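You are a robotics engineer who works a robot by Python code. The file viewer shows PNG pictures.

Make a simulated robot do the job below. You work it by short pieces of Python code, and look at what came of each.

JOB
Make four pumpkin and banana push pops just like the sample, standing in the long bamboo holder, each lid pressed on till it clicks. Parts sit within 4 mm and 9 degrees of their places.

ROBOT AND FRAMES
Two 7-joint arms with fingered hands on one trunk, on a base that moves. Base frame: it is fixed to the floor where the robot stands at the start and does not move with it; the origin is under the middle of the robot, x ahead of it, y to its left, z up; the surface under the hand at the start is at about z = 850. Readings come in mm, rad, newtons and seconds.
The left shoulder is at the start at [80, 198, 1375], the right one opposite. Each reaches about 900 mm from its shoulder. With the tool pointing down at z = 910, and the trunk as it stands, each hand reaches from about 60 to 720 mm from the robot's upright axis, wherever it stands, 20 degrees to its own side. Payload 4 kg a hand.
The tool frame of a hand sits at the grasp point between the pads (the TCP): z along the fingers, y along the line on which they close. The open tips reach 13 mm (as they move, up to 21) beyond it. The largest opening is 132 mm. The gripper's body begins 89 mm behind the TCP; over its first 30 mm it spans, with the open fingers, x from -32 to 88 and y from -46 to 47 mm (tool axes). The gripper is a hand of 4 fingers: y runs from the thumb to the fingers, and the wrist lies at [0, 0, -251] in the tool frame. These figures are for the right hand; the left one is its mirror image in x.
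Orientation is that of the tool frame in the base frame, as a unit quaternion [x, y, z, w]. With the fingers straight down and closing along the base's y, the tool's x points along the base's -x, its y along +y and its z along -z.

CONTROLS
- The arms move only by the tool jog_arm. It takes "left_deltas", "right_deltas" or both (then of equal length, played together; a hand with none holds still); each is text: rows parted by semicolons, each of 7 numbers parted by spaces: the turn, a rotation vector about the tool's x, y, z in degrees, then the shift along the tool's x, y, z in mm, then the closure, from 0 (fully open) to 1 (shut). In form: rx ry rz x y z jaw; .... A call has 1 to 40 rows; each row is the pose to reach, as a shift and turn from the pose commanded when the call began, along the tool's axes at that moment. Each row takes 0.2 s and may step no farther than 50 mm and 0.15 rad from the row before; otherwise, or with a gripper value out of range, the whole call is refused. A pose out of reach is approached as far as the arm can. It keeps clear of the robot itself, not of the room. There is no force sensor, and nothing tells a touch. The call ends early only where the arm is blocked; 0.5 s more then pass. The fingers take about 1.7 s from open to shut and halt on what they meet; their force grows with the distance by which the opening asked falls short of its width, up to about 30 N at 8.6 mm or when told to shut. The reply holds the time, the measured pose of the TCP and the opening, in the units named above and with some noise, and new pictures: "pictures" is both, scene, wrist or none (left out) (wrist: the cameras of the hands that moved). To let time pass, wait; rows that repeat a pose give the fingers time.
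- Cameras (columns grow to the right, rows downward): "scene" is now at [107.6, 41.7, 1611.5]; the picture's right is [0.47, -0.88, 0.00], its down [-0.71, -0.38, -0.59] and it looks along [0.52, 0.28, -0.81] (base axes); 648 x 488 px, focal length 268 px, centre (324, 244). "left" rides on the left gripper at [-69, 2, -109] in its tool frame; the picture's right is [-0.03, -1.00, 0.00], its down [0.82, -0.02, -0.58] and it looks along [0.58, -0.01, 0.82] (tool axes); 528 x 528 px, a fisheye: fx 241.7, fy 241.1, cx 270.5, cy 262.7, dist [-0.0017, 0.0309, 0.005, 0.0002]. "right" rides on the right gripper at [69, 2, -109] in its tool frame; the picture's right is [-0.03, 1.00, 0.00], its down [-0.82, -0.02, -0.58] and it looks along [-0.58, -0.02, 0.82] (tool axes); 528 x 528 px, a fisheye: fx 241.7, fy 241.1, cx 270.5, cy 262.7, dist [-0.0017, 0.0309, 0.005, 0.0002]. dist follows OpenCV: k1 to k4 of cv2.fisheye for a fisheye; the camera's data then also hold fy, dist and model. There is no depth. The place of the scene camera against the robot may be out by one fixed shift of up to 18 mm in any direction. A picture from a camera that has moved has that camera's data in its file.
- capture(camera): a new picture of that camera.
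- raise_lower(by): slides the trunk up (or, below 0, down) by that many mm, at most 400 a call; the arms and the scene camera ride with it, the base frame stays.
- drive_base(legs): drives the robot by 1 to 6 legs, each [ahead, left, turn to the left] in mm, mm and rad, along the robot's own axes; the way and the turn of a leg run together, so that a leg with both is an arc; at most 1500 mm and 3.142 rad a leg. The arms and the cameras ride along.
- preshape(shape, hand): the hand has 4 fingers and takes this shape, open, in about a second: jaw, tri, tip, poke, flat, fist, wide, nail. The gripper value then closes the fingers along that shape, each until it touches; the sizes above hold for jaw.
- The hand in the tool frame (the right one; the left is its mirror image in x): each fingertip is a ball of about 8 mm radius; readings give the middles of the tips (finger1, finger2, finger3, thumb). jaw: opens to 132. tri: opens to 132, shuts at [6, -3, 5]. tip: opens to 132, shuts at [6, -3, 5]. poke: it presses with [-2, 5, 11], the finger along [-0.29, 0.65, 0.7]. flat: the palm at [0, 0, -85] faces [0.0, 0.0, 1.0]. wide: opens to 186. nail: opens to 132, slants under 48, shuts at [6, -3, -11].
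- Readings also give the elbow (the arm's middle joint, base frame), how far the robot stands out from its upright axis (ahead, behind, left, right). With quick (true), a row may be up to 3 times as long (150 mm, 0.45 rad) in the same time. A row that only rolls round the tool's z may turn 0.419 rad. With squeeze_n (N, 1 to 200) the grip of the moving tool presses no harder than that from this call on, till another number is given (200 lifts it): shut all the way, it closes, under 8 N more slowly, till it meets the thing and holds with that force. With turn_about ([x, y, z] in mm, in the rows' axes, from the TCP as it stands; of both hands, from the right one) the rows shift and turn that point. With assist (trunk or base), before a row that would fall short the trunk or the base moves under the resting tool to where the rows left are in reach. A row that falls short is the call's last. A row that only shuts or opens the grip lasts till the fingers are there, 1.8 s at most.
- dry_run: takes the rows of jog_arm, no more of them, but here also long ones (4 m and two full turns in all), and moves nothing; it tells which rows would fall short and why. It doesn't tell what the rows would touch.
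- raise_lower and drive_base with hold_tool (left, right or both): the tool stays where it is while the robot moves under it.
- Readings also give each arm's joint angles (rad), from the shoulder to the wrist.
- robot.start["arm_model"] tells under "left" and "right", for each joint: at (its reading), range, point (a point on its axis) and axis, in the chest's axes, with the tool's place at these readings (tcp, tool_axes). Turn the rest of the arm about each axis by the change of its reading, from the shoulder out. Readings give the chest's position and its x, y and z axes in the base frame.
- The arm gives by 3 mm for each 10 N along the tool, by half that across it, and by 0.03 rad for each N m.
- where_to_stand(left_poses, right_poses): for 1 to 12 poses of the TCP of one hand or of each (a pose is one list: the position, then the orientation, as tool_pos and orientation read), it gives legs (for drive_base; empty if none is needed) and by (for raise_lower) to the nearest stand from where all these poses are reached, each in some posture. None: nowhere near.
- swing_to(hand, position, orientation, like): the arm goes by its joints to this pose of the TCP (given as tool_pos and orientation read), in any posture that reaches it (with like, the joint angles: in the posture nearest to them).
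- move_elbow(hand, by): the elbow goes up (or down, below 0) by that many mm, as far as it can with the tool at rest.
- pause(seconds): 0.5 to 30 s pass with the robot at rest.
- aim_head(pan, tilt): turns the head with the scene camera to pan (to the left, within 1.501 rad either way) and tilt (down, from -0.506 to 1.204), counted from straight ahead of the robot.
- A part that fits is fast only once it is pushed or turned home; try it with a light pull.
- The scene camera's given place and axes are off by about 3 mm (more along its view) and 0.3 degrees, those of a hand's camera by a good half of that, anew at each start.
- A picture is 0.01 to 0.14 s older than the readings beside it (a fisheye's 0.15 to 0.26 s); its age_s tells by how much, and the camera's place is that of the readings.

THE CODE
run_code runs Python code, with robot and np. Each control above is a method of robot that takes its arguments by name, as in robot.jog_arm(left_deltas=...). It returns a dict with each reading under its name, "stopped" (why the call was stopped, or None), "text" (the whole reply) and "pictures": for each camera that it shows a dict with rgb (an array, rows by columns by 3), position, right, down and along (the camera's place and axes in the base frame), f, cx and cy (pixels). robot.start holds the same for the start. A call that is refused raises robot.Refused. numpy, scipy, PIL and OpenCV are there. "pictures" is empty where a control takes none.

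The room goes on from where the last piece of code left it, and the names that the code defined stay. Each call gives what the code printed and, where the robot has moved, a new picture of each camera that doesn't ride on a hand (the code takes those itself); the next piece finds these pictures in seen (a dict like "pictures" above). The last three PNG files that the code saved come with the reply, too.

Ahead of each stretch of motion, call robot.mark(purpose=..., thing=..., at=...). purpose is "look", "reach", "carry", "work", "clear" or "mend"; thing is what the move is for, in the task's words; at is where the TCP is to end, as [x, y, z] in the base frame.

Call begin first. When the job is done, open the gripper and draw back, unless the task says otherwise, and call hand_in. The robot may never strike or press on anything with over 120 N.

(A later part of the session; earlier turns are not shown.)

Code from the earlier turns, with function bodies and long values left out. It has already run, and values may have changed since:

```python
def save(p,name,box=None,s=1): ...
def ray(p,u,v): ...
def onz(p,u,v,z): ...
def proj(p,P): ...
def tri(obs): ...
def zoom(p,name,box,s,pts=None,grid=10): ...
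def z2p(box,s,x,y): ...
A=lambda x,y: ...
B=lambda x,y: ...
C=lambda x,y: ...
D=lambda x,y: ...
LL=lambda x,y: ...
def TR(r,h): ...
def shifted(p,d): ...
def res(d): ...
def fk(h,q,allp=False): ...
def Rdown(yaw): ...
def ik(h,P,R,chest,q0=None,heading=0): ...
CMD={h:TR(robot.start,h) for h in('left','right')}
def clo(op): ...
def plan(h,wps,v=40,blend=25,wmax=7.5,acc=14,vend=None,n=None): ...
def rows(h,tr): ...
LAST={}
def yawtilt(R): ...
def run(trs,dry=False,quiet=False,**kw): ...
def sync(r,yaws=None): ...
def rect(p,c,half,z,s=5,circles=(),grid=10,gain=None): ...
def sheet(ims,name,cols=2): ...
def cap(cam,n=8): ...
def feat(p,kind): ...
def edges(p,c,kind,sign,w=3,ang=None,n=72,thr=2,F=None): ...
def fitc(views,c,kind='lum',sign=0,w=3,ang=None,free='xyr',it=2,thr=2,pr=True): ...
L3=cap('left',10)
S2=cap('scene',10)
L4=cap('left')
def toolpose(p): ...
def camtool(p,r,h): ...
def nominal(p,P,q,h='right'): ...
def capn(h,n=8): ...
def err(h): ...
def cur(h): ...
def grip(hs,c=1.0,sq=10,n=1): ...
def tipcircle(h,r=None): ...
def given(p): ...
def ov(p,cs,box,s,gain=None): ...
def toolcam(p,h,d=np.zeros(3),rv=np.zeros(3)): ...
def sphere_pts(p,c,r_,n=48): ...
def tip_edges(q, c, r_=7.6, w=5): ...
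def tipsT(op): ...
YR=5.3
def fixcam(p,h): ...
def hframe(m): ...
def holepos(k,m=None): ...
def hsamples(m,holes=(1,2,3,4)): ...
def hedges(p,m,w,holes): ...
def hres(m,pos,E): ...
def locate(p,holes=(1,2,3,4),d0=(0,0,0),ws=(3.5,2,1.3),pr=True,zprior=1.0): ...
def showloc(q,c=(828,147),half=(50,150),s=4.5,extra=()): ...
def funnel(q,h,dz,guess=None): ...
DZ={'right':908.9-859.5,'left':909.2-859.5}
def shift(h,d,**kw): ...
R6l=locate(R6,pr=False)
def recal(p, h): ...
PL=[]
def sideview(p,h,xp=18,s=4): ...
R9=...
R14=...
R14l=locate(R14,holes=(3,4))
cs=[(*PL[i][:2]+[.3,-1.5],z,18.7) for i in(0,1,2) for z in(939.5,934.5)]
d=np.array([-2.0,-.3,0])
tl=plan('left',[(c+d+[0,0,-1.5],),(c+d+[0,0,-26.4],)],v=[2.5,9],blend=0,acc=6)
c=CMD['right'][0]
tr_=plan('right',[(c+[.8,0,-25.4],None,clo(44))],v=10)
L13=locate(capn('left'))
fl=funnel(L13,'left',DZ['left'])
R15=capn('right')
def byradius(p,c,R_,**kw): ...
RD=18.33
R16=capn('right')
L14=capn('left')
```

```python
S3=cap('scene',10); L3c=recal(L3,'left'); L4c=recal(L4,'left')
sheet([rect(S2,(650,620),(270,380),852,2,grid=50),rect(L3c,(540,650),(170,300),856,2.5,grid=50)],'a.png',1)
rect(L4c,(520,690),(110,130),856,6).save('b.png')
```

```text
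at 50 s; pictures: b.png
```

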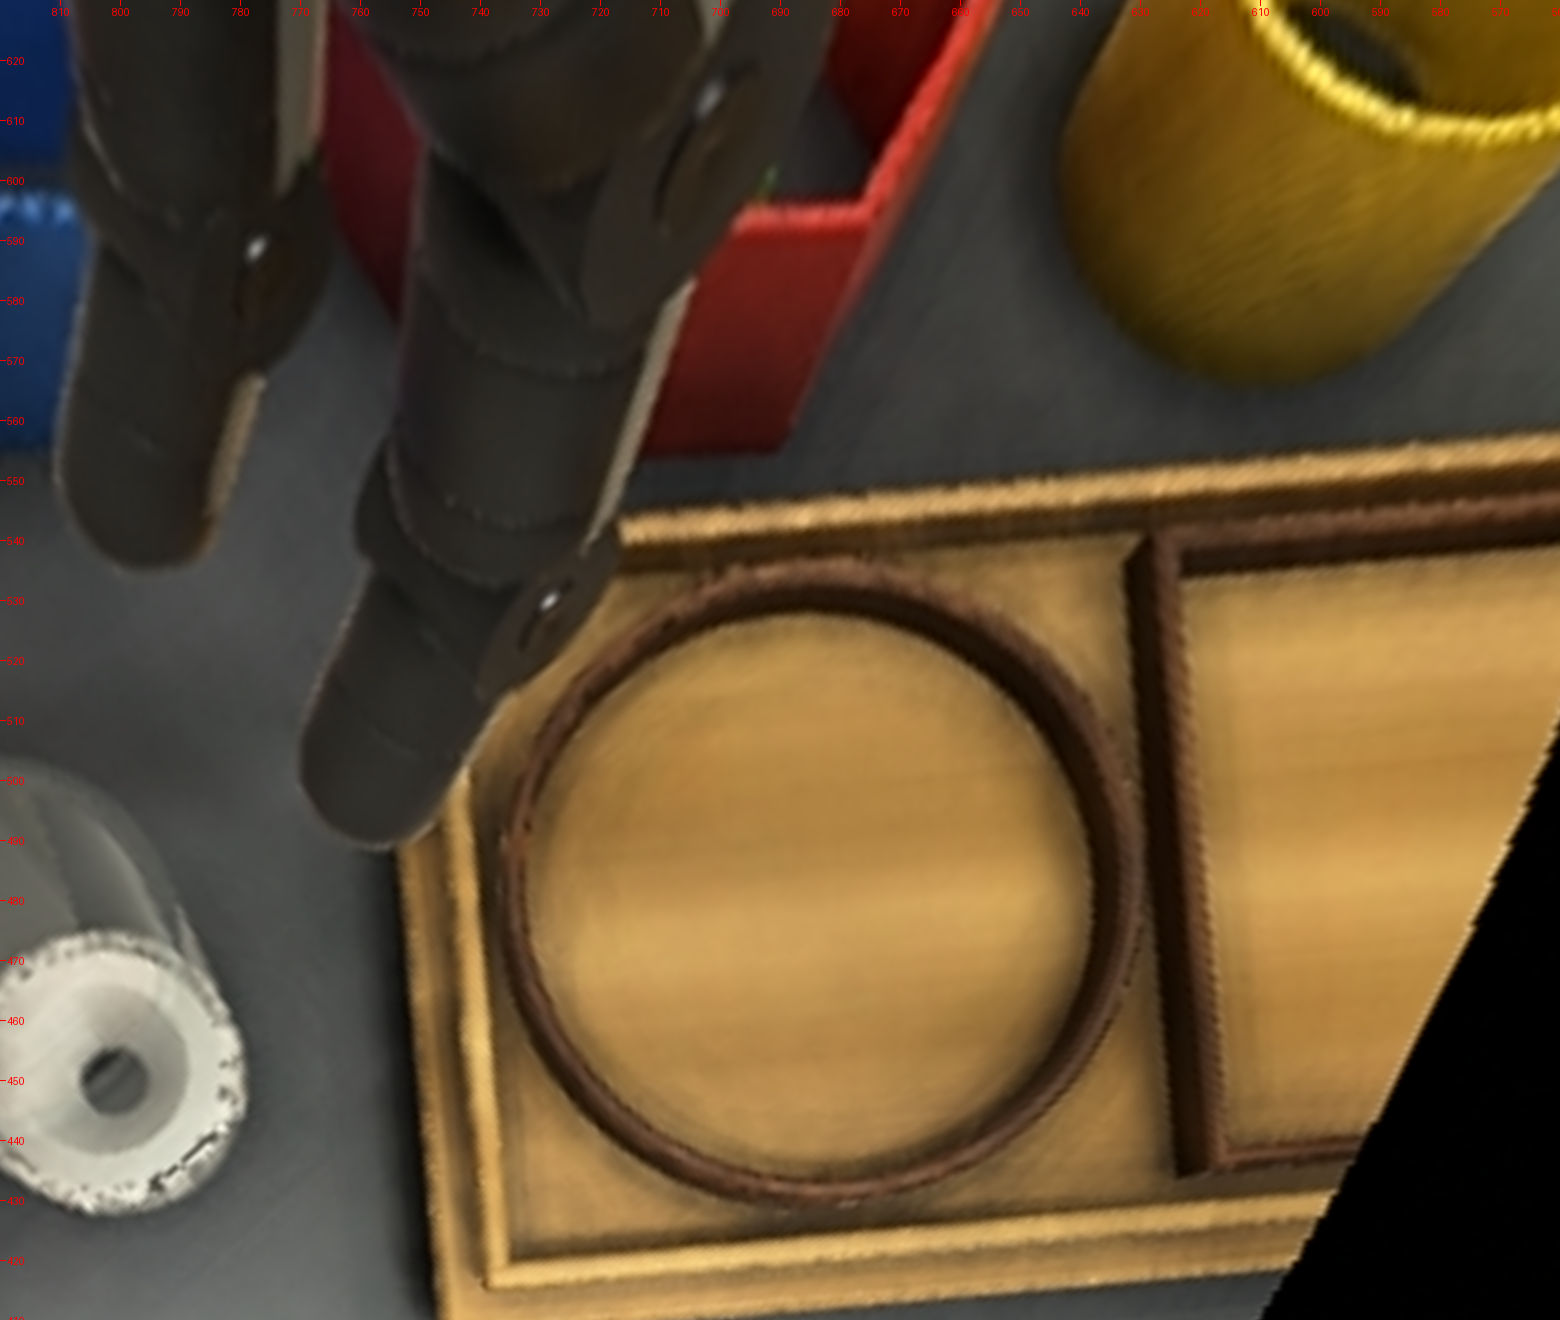

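View /workdir/runs/start0/a.png

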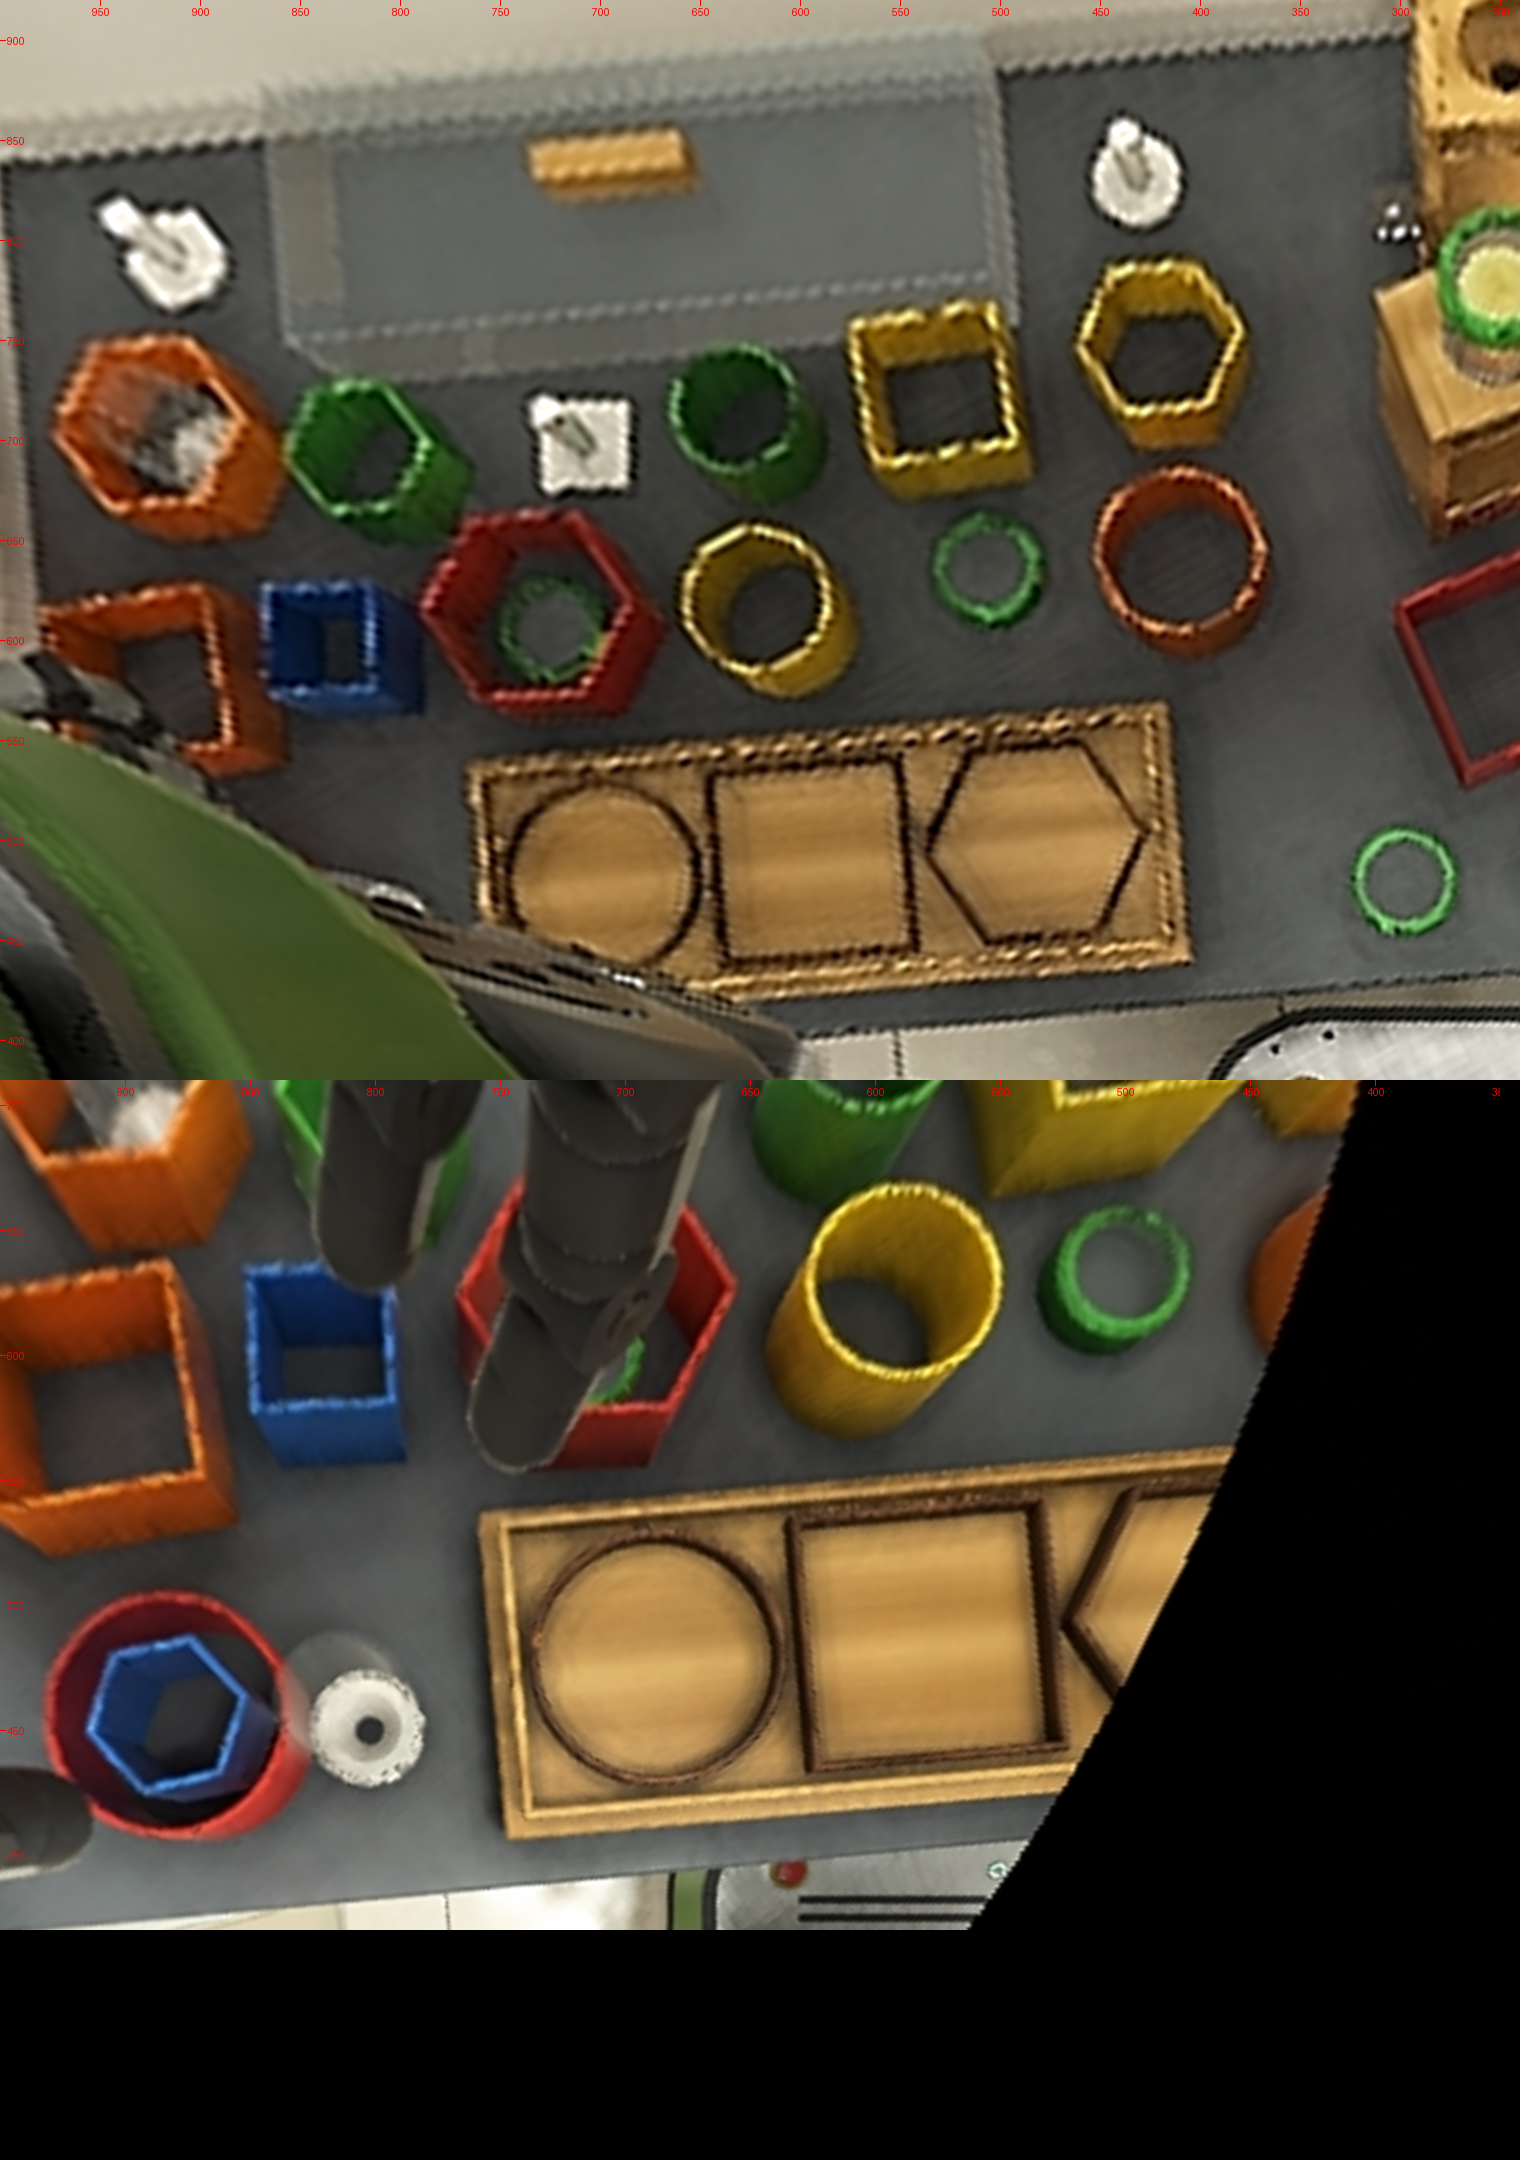

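```python
robot.mark(purpose='carry',thing='plunger to the first tube (left hand clears toward the covered lid)',at=[838,42,1022])
c=CMD['left'][0]; tl=plan('left',[(c+[0,0,38],),((760,450,1020),Rdown(-165)),((680,640,980),Rdown(-152),clo(70)),((618,722,955),Rdown(-148))],blend=[15,100,60])
c=CMD['right'][0]; tr_=plan('right',[(c+[0,0,60],),(c+[0,8,168],),((825,42.5,1113),Rdown(YR))],v=[14,35,35],blend=[20,30])
print(len(tl),len(tr_))
d=run({'left':tl,'right':tr_},dry=True)
if 'every row' in d['text']:
    run({'left':tl,'right':tr_})
    R17=locate(capn('right')); L15=capn('left'); S4=cap('scene')
    print(LAST['right_fingertips'],tipcircle('right'))
    sheet([zoom(R17,None,(170,110,400,320),4),zoom(S4,None,(440,190,560,330),6)],'a.png',2); save(L15,'b.png',s=2); showloc(R17).save('c.png')
```

```text
17 13
17 rows every row is in reach
left fingertips at the last pose, as now bent (base frame): [[619.0, 685.0, 951.0], [649.0, 704.0, 951.0], [617.0, 756.0, 951.0], [587.0, 736.0, 951.0]]
right fingertips at the last pose, as now bent (base frame): [[804.0, 56.0, 1107.0], [840.0, 56.0, 1107.0], [843.0, 28.0, 1107.0], [806.0, 22.0, 1108.0]]
left 17 rows t 54.7 pos [617.2 722.2 956.6] err [-0.8  0.2  1.6] ypr [-148.09    0.03   -0.11] open 68.8 q [0.733, -0.309, 1.096, 1.056, 0.864, -2.334, -0.885]
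right 17 rows t 54.7 pos [ 822.4   40.7 1112.5] err [-2.6 -1.8 -0.5] ypr [5.27 0.22 0.13] open 16.7 q [0.044, 0.22, 1.285, 0.478, 2.058, 2.627, 0.353]
locate d [0.94 1.83 1.19] n {1: 52, 2: 54, 3: 43, 4: 53, 'f': 84, 'b': 0} mad 0.29
[[17.8, 16.2, 5.1], [-18.5, 12.8, 4.9], [-17.3, -14.3, 5.1], [18.6, -16.3, 5.3]] (array([ 1.26, -0.24, 23.48]), array([-0.16,  0.19, -0.19,  0.16]))
at 55 s; pictures: scene, a.png, b.png, c.png
```

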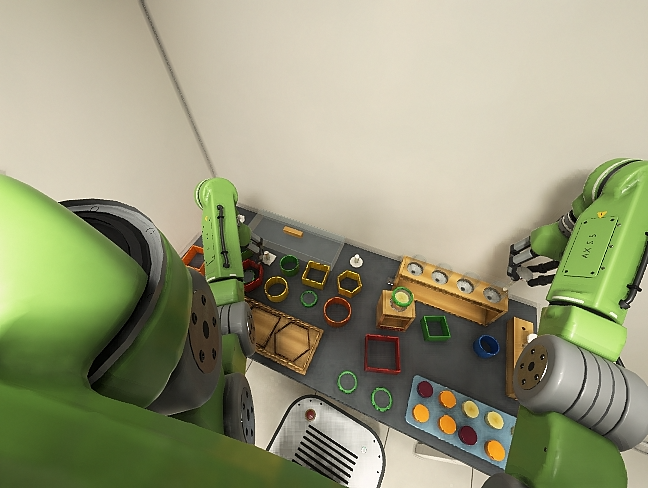

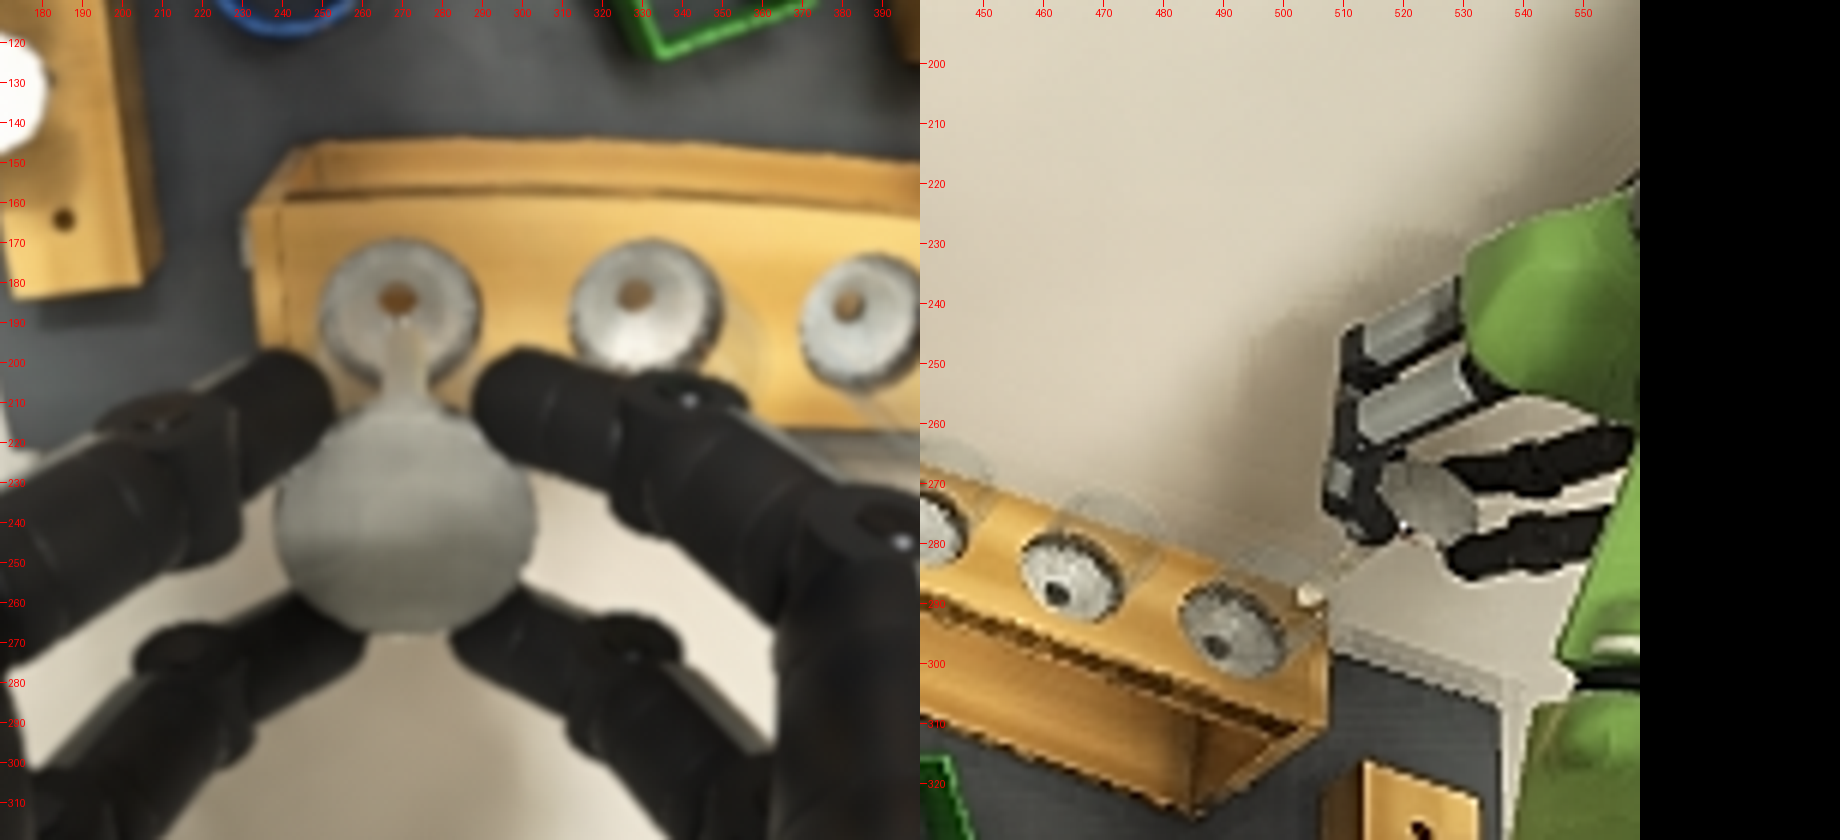

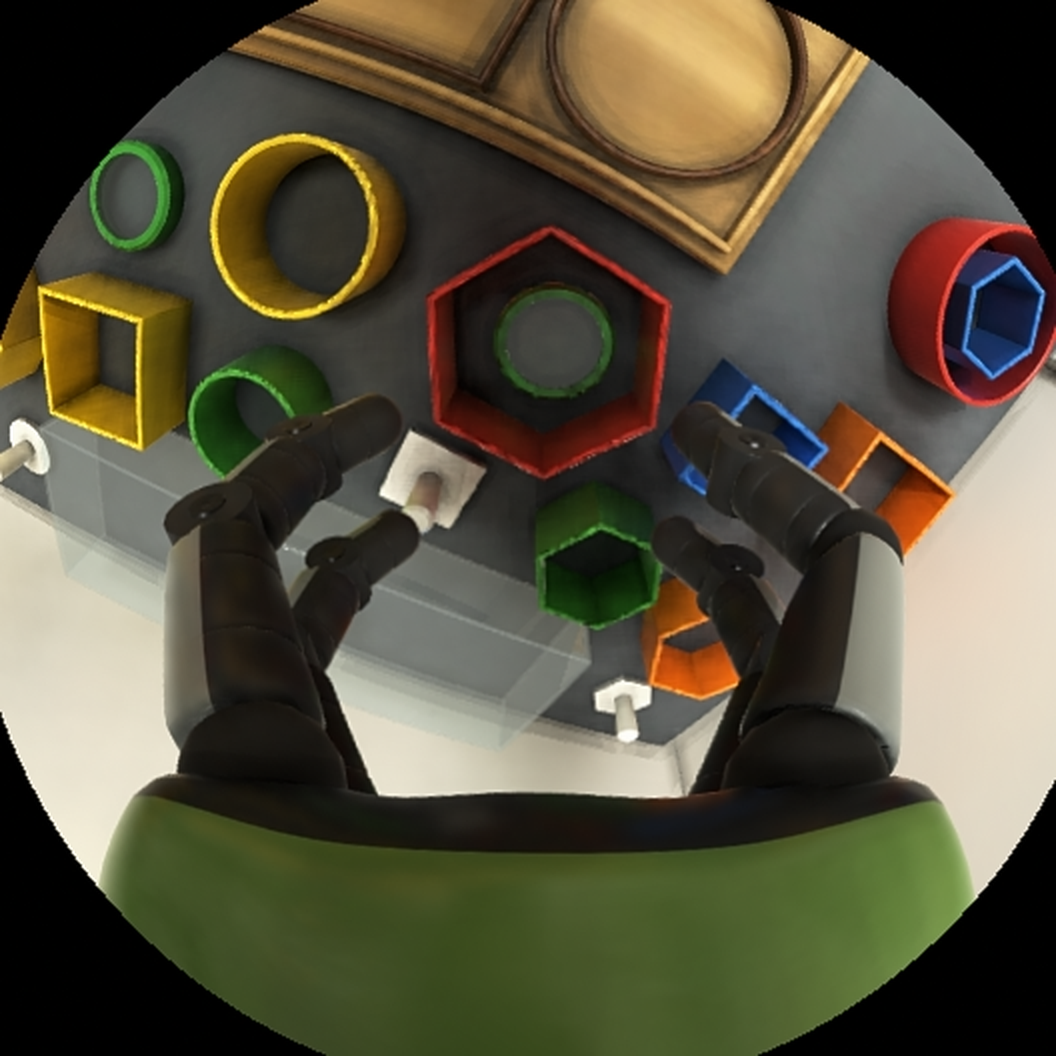

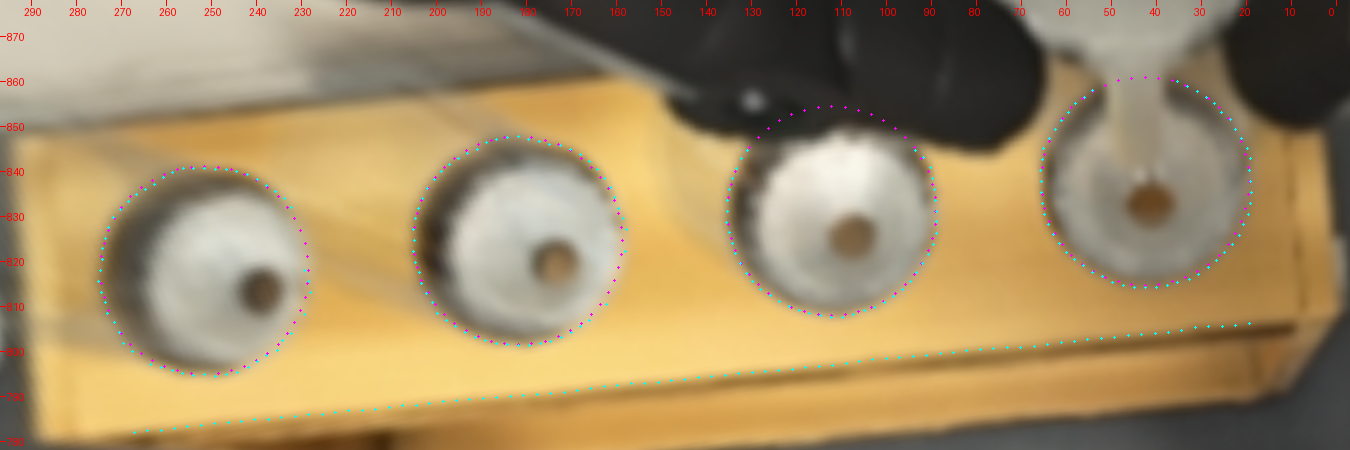

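```python
def locate_scene(p):
    d=np.zeros(3)
    for k in(1,2,3,4):
        pass
    return p
q=R17
X=byradius(q,(*(q['tcp']+q['R']@np.array([1.3,-.2,3])),RD),RD,kind='lum',sign=0,w=2.5,thr=3,ang=[(-110,110)]); print('disc',X,q['R'].T@(X-q['tcp']))
for L_ in(70,75,80,85,90): print(L_,proj(q,q['tcp']+q['R']@np.array([1.3,-.2,3+L_])),proj(S4,q['tcp']+q['R']@np.array([1.3,-.2,3+L_])))
print('disc scene',proj(S4,X), 'holes',[proj(S4,holepos(k)) for k in(3,4)])
for k in(3,4): fitc([S4],(*holepos(k),23.1),'red',1,w=4)
sheet([zoom(q,None,(245,165,295,225),14),zoom(S4,None,(480,255,540,305),16)],'a.png',2)
```

```text
disc [ 821.71   42.06 1112.22] [ 1.65 -0.31  1.48]
70 [270.82 197.75] [506.54 286.97]
75 [270.81 195.73] [505.42 287.9 ]
80 [270.81 193.79] [504.31 288.82]
85 [270.81 191.95] [503.21 289.73]
90 [270.8  190.18] [502.13 290.62]
disc scene [524.3  272.47] holes [array([465.13, 285.74]), array([492.03, 294.84])]
fit [831.07 112.99 966.    23.44] n 61 mad 0.31
fit [838.13  43.38 966.    23.25] n 62 mad 0.37
at 55 s; pictures: a.png
```

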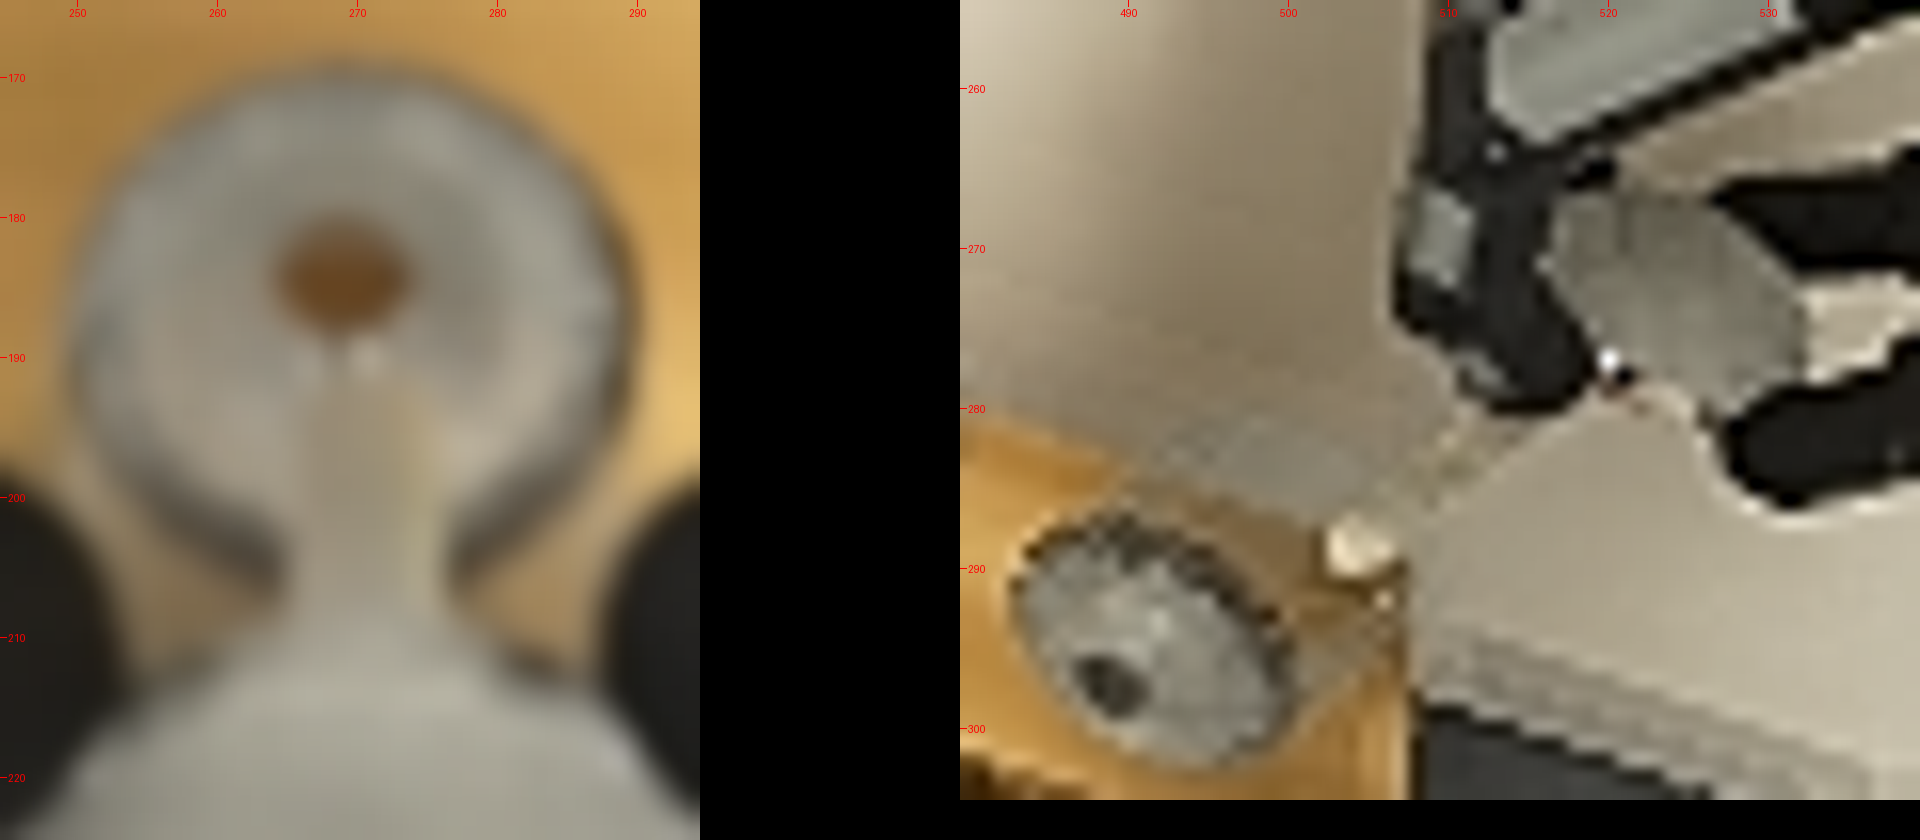

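```python
TUBE={}
for k in(1,2,3,4):
    f=fitc([R17],(*holepos(k)[:2],948,5.5),'blue',1,w=2.5,thr=3,pr=False); 
    g=fitc([L13 if k>1 else locate(L14,pr=False)],(*holepos(k)[:2],948,5.5),'blue',1,w=2.5,thr=3,pr=False)
    print(k,f[:2]-holepos(k)[:2],f[3],g[:2]-holepos(k)[:2],g[3]); TUBE[k]=f[:2]
d=np.r_[TUBE[4]-X[:2],1023-R17['tcp'][2]]; print(d)
c=CMD['right'][0]
run({'right':plan('right',[(c+[d[0],d[1],-6],),(c+d+[0,0,35],),(c+d,)],v=[15,22,10],blend=8)})
R18=locate(capn('right'))
def disc(q,R_=RD,z=3,kind='lum',sign=0,ang=[(-110,110)],thr=3):
    tc=tipcircle(q['cam'])[0]
    return byradius(q,(*(q['tcp']+q['R']@np.array([tc[0],tc[1],z])),R_),R_,kind=kind,sign=sign,w=2.5,thr=thr,ang=ang)
X=disc(R18); print('disc',X,R18['R'].T@(X-R18['tcp']),'tcp',R18['tcp'],'to go',TUBE[4]-X[:2],tipcircle('right')[0])
sheet([showloc(R18),ov(R18,[(*TUBE[4],1007.7,22.1)],(200,160,340,290),7)],'a.png',1)
```

```text
1 [-0.56  1.18] 5.232702136846552 [-0.01  0.56] 5.737590291742931
2 [-0.46  1.17] 5.516066191965675 [0.38 0.33] 5.9290343484535315
3 [-0.87  0.19] 5.332667075914568 [-0.39 -0.98] 5.847465643438866
4 [-0.02 -0.85] 5.27759586739396 [ 0.2  -2.01] 5.946783123486001
[ 15.96  -0.44 -90.69]
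right 8 rows t 56.8 pos [ 838.9   39.6 1021.1] err [-2.06 -2.46 -1.21] ypr [5.27 0.22 0.13] open 19.0 q [0.042, 0.269, 0.922, 0.665, 2.264, 2.358, 0.559]
locate d [-0.45  0.98  0.99] n {1: 52, 2: 55, 3: 35, 4: 20, 'f': 84, 'b': 39} mad 0.17
disc [ 837.97   40.18 1020.35] [ 0.51 -0.35  1.75] tcp [ 838.45   40.58 1022.09] to go [-0.3   1.43] [ 0.93 -0.18 23.49]
at 57 s; pictures: scene, a.png
```

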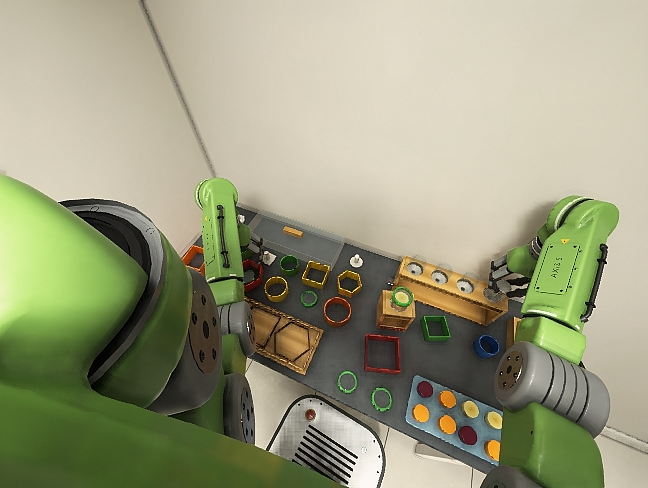

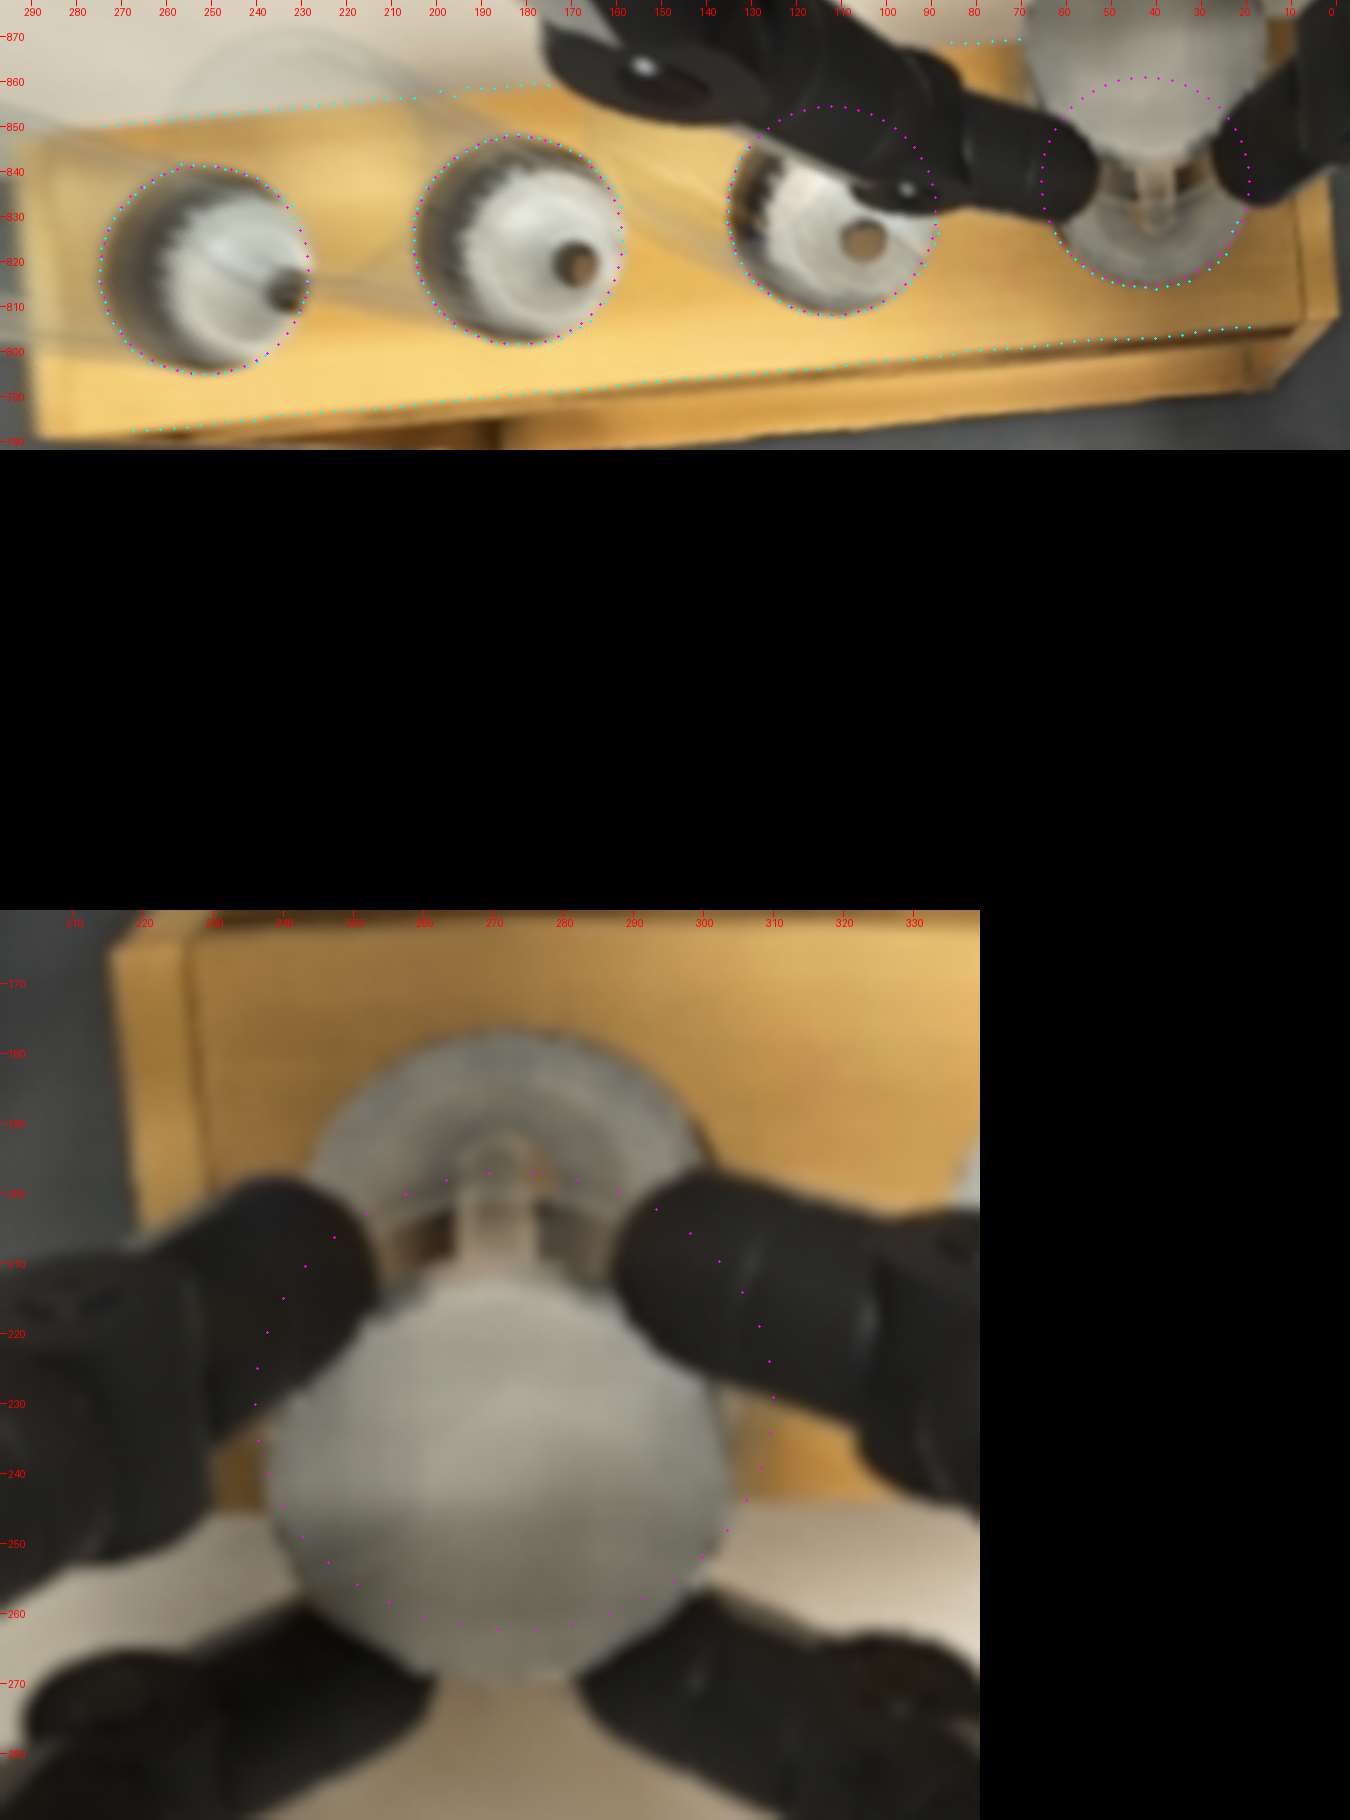

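```python
TUBE={1:holepos(1)[:2]+[-.5,.5],2:holepos(2)[:2]+[-.3,.7],3:holepos(3)[:2]+[-.9,-.1],4:holepos(4)[:2]+[-.2,-.85]}
shift('right',[-.4,1.4,-.5])
R19=locate(capn('right')); X=disc(R19); e=TUBE[4]-X[:2]; print('disc',X,'tcp',R19['tcp'],'to go',e)
if np.linalg.norm(e)<0.9:
    robot.mark(purpose='clear',thing='plunger',at=list(cur('right')))
    run({'right':[(CMD['right'][0],CMD['right'][1],clo(40))]})
    R20=locate(capn('right'))
    sheet([ov(R19,[],(200,160,340,290),6),ov(R20,[(*TUBE[4],1007.7,22.1)],(200,160,340,290),6)],'a.png',2)
```

```text
right 1 rows t 57.5 pos [ 839.5   40.9 1021.7] err [-1.06 -2.56 -0.11] ypr [5.27 0.11 0.12] open 19.2 q [0.04, 0.265, 0.922, 0.667, 2.264, 2.358, 0.562]
locate d [-0.25  0.42  0.11] n {1: 51, 2: 56, 3: 34, 4: 21, 'f': 84, 'b': 38} mad 0.24
disc [ 839.01   40.99 1019.41] tcp [ 839.25   41.32 1021.81] to go [-1.52  0.63]
at 58 s; pictures: scene
```

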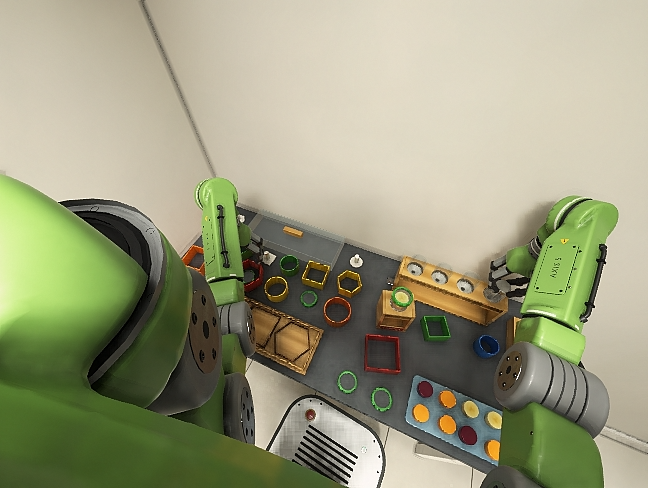

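```python
shift('right',[-1.3,.5,0])
R19=locate(capn('right')); X=disc(R19); e=TUBE[4]-X[:2]; print('disc',X,'tcp',R19['tcp'],'to go',e)
if np.linalg.norm(e)<1.0:
    robot.mark(purpose='clear',thing='plunger',at=list(cur('right')))
    run({'right':[(CMD['right'][0],CMD['right'][1],clo(40))]})
    R20=locate(capn('right'))
    sheet([ov(R19,[],(200,160,340,290),6),ov(R20,[(*TUBE[4],1007.7,22.1)],(200,160,340,290),6)],'a.png',2)
```

```text
right 1 rows t 58.2 pos [ 838.2   41.8 1021.8] err [-1.06 -2.16 -0.01] ypr [5.27 0.11 0.12] open 18.4 q [0.04, 0.255, 0.93, 0.672, 2.26, 2.361, 0.56]
locate d [-0.26  0.39  0.14] n {1: 51, 2: 53, 3: 35, 4: 20, 'f': 84, 'b': 38} mad 0.21
disc [ 838.35   41.81 1018.99] tcp [ 837.94   42.19 1021.94] to go [-0.86 -0.19]
right 1 rows t 59.7 pos [ 836.6   41.1 1020.4] err [-2.66 -2.86 -1.41] ypr [5.27 0.22 0.13] open 42.4 q [0.04, 0.257, 0.93, 0.672, 2.26, 2.361, 0.56]
locate d [ 0.61  1.34 -0.03] n {1: 53, 2: 50, 3: 30, 4: 59, 'f': 84, 'b': 54} mad 0.20
at 60 s; pictures: scene, a.png
```

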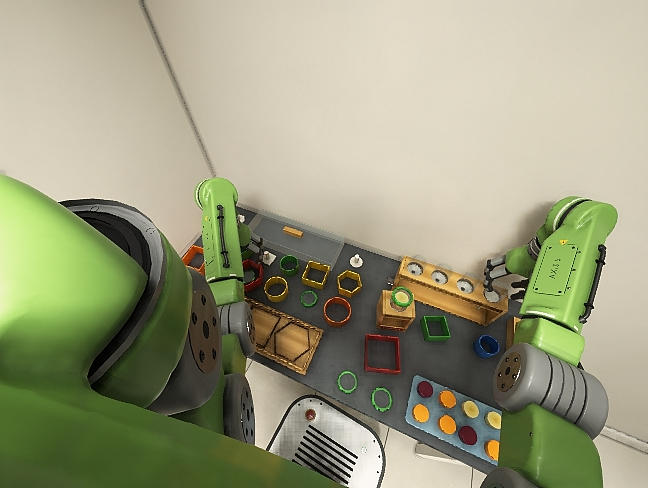

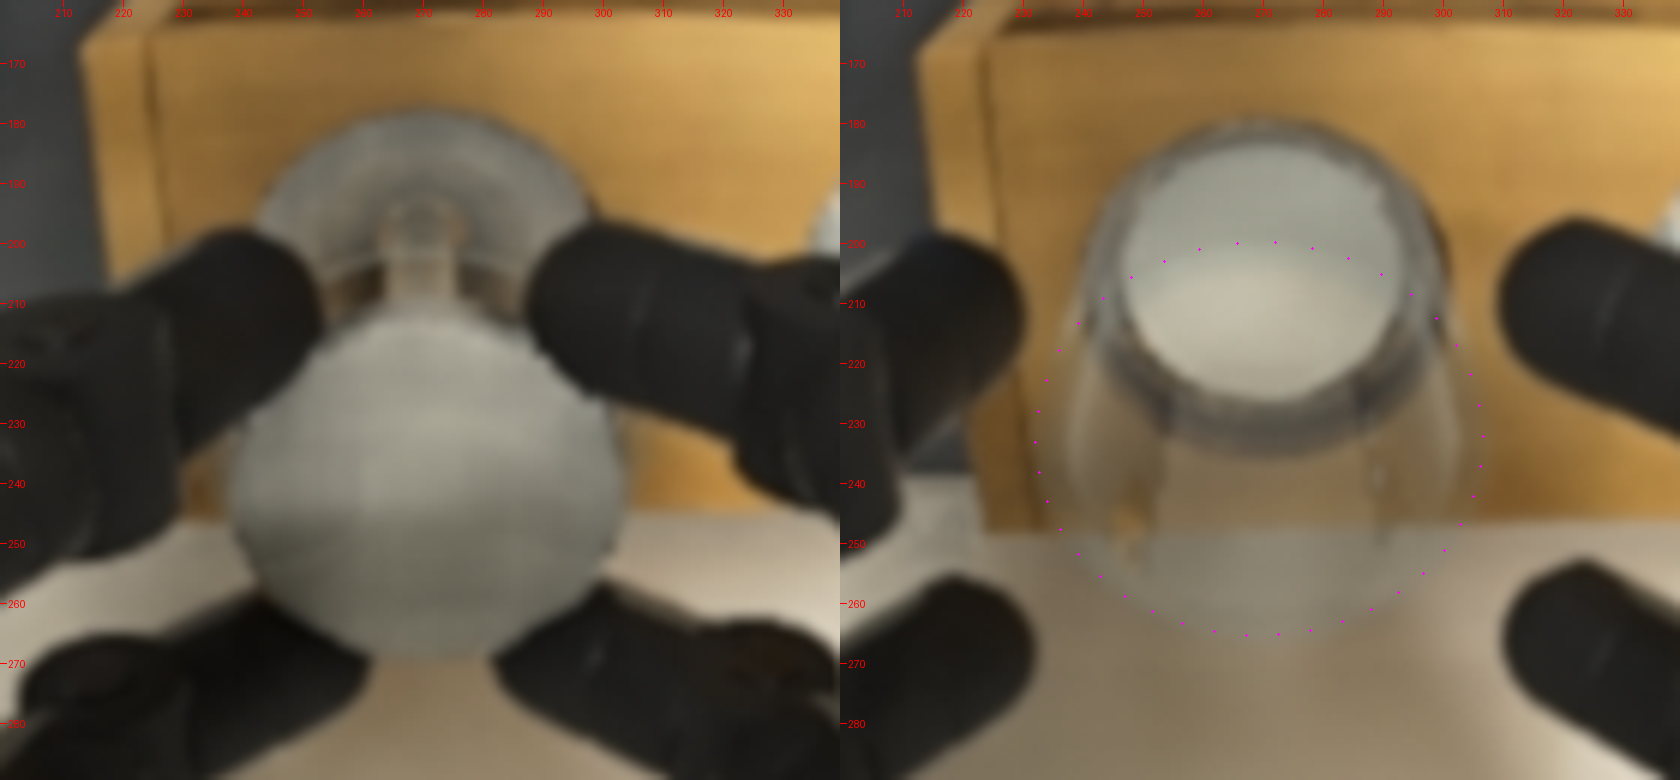

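```python
print('rim',fitc([R20],(*TUBE[4],1008,22.1),'blue',0,w=2,ang=[(-100,100)],thr=.5,pr=False))
print('seated disc',byradius(R20,(*TUBE[4],960,RD),RD,kind='lum',sign=-1,w=2.5,thr=2,ang=[(-100,100)]))
FFR=np.array([1.6,1.5,0])
PC={3:(777.8,-82.7,942.6),2:(726.0,-88.3,942.6),1:(674.3,-93.7,942.6)}
def reach_plunger(i):
    P=np.array(PC[i]); c=CMD['right'][0]
    robot.mark(purpose='reach',thing='plunger',at=list(P))
    mid=np.array([P[0]+.12*(c[0]-P[0]),-68,1025])
    tr=plan('right',[(c+[0,0,14],),(mid,Rdown(6),clo(44)),(P+[0,0,30],),(P,)],v=[25,40,35,14],blend=[8,40,15])
    run({'right':tr}); q=capn('right')
    X=byradius(q,(*(cur('right')[:2]),cur('right')[2]-3,RD),RD,kind='blue',sign=-1,w=3,thr=4,ang=[(-105,105)])
    f=fitc([q],(*(cur('right')[:2]),cur('right')[2]-2.5,RD),'blue',-1,w=3,thr=4,ang=[(-105,105)],pr=False)
    print('disc rel',X-cur('right'),f[:3]-cur('right'),f[3]); return q
q=reach_plunger(3); zoom(q,'a.png',(170,150,370,320),4)
```

```text
rim [ 837.05   41.8  1008.     22.66]
seated disc [840.23  42.05 952.98]
right 10 rows t 62.1 pos [776.5 -85.4 941.7] err [-1.3 -2.7 -0.9] ypr [5.73 0.22 0.13] open 44.8 q [0.312, 0.061, 0.913, 0.747, 2.403, 2.138, 0.422]
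disc rel [ 2.69 -0.03 -5.09] [ 1.16 -0.14 -2.5 ] 17.92632002474
at 62 s; pictures: scene, a.png
```

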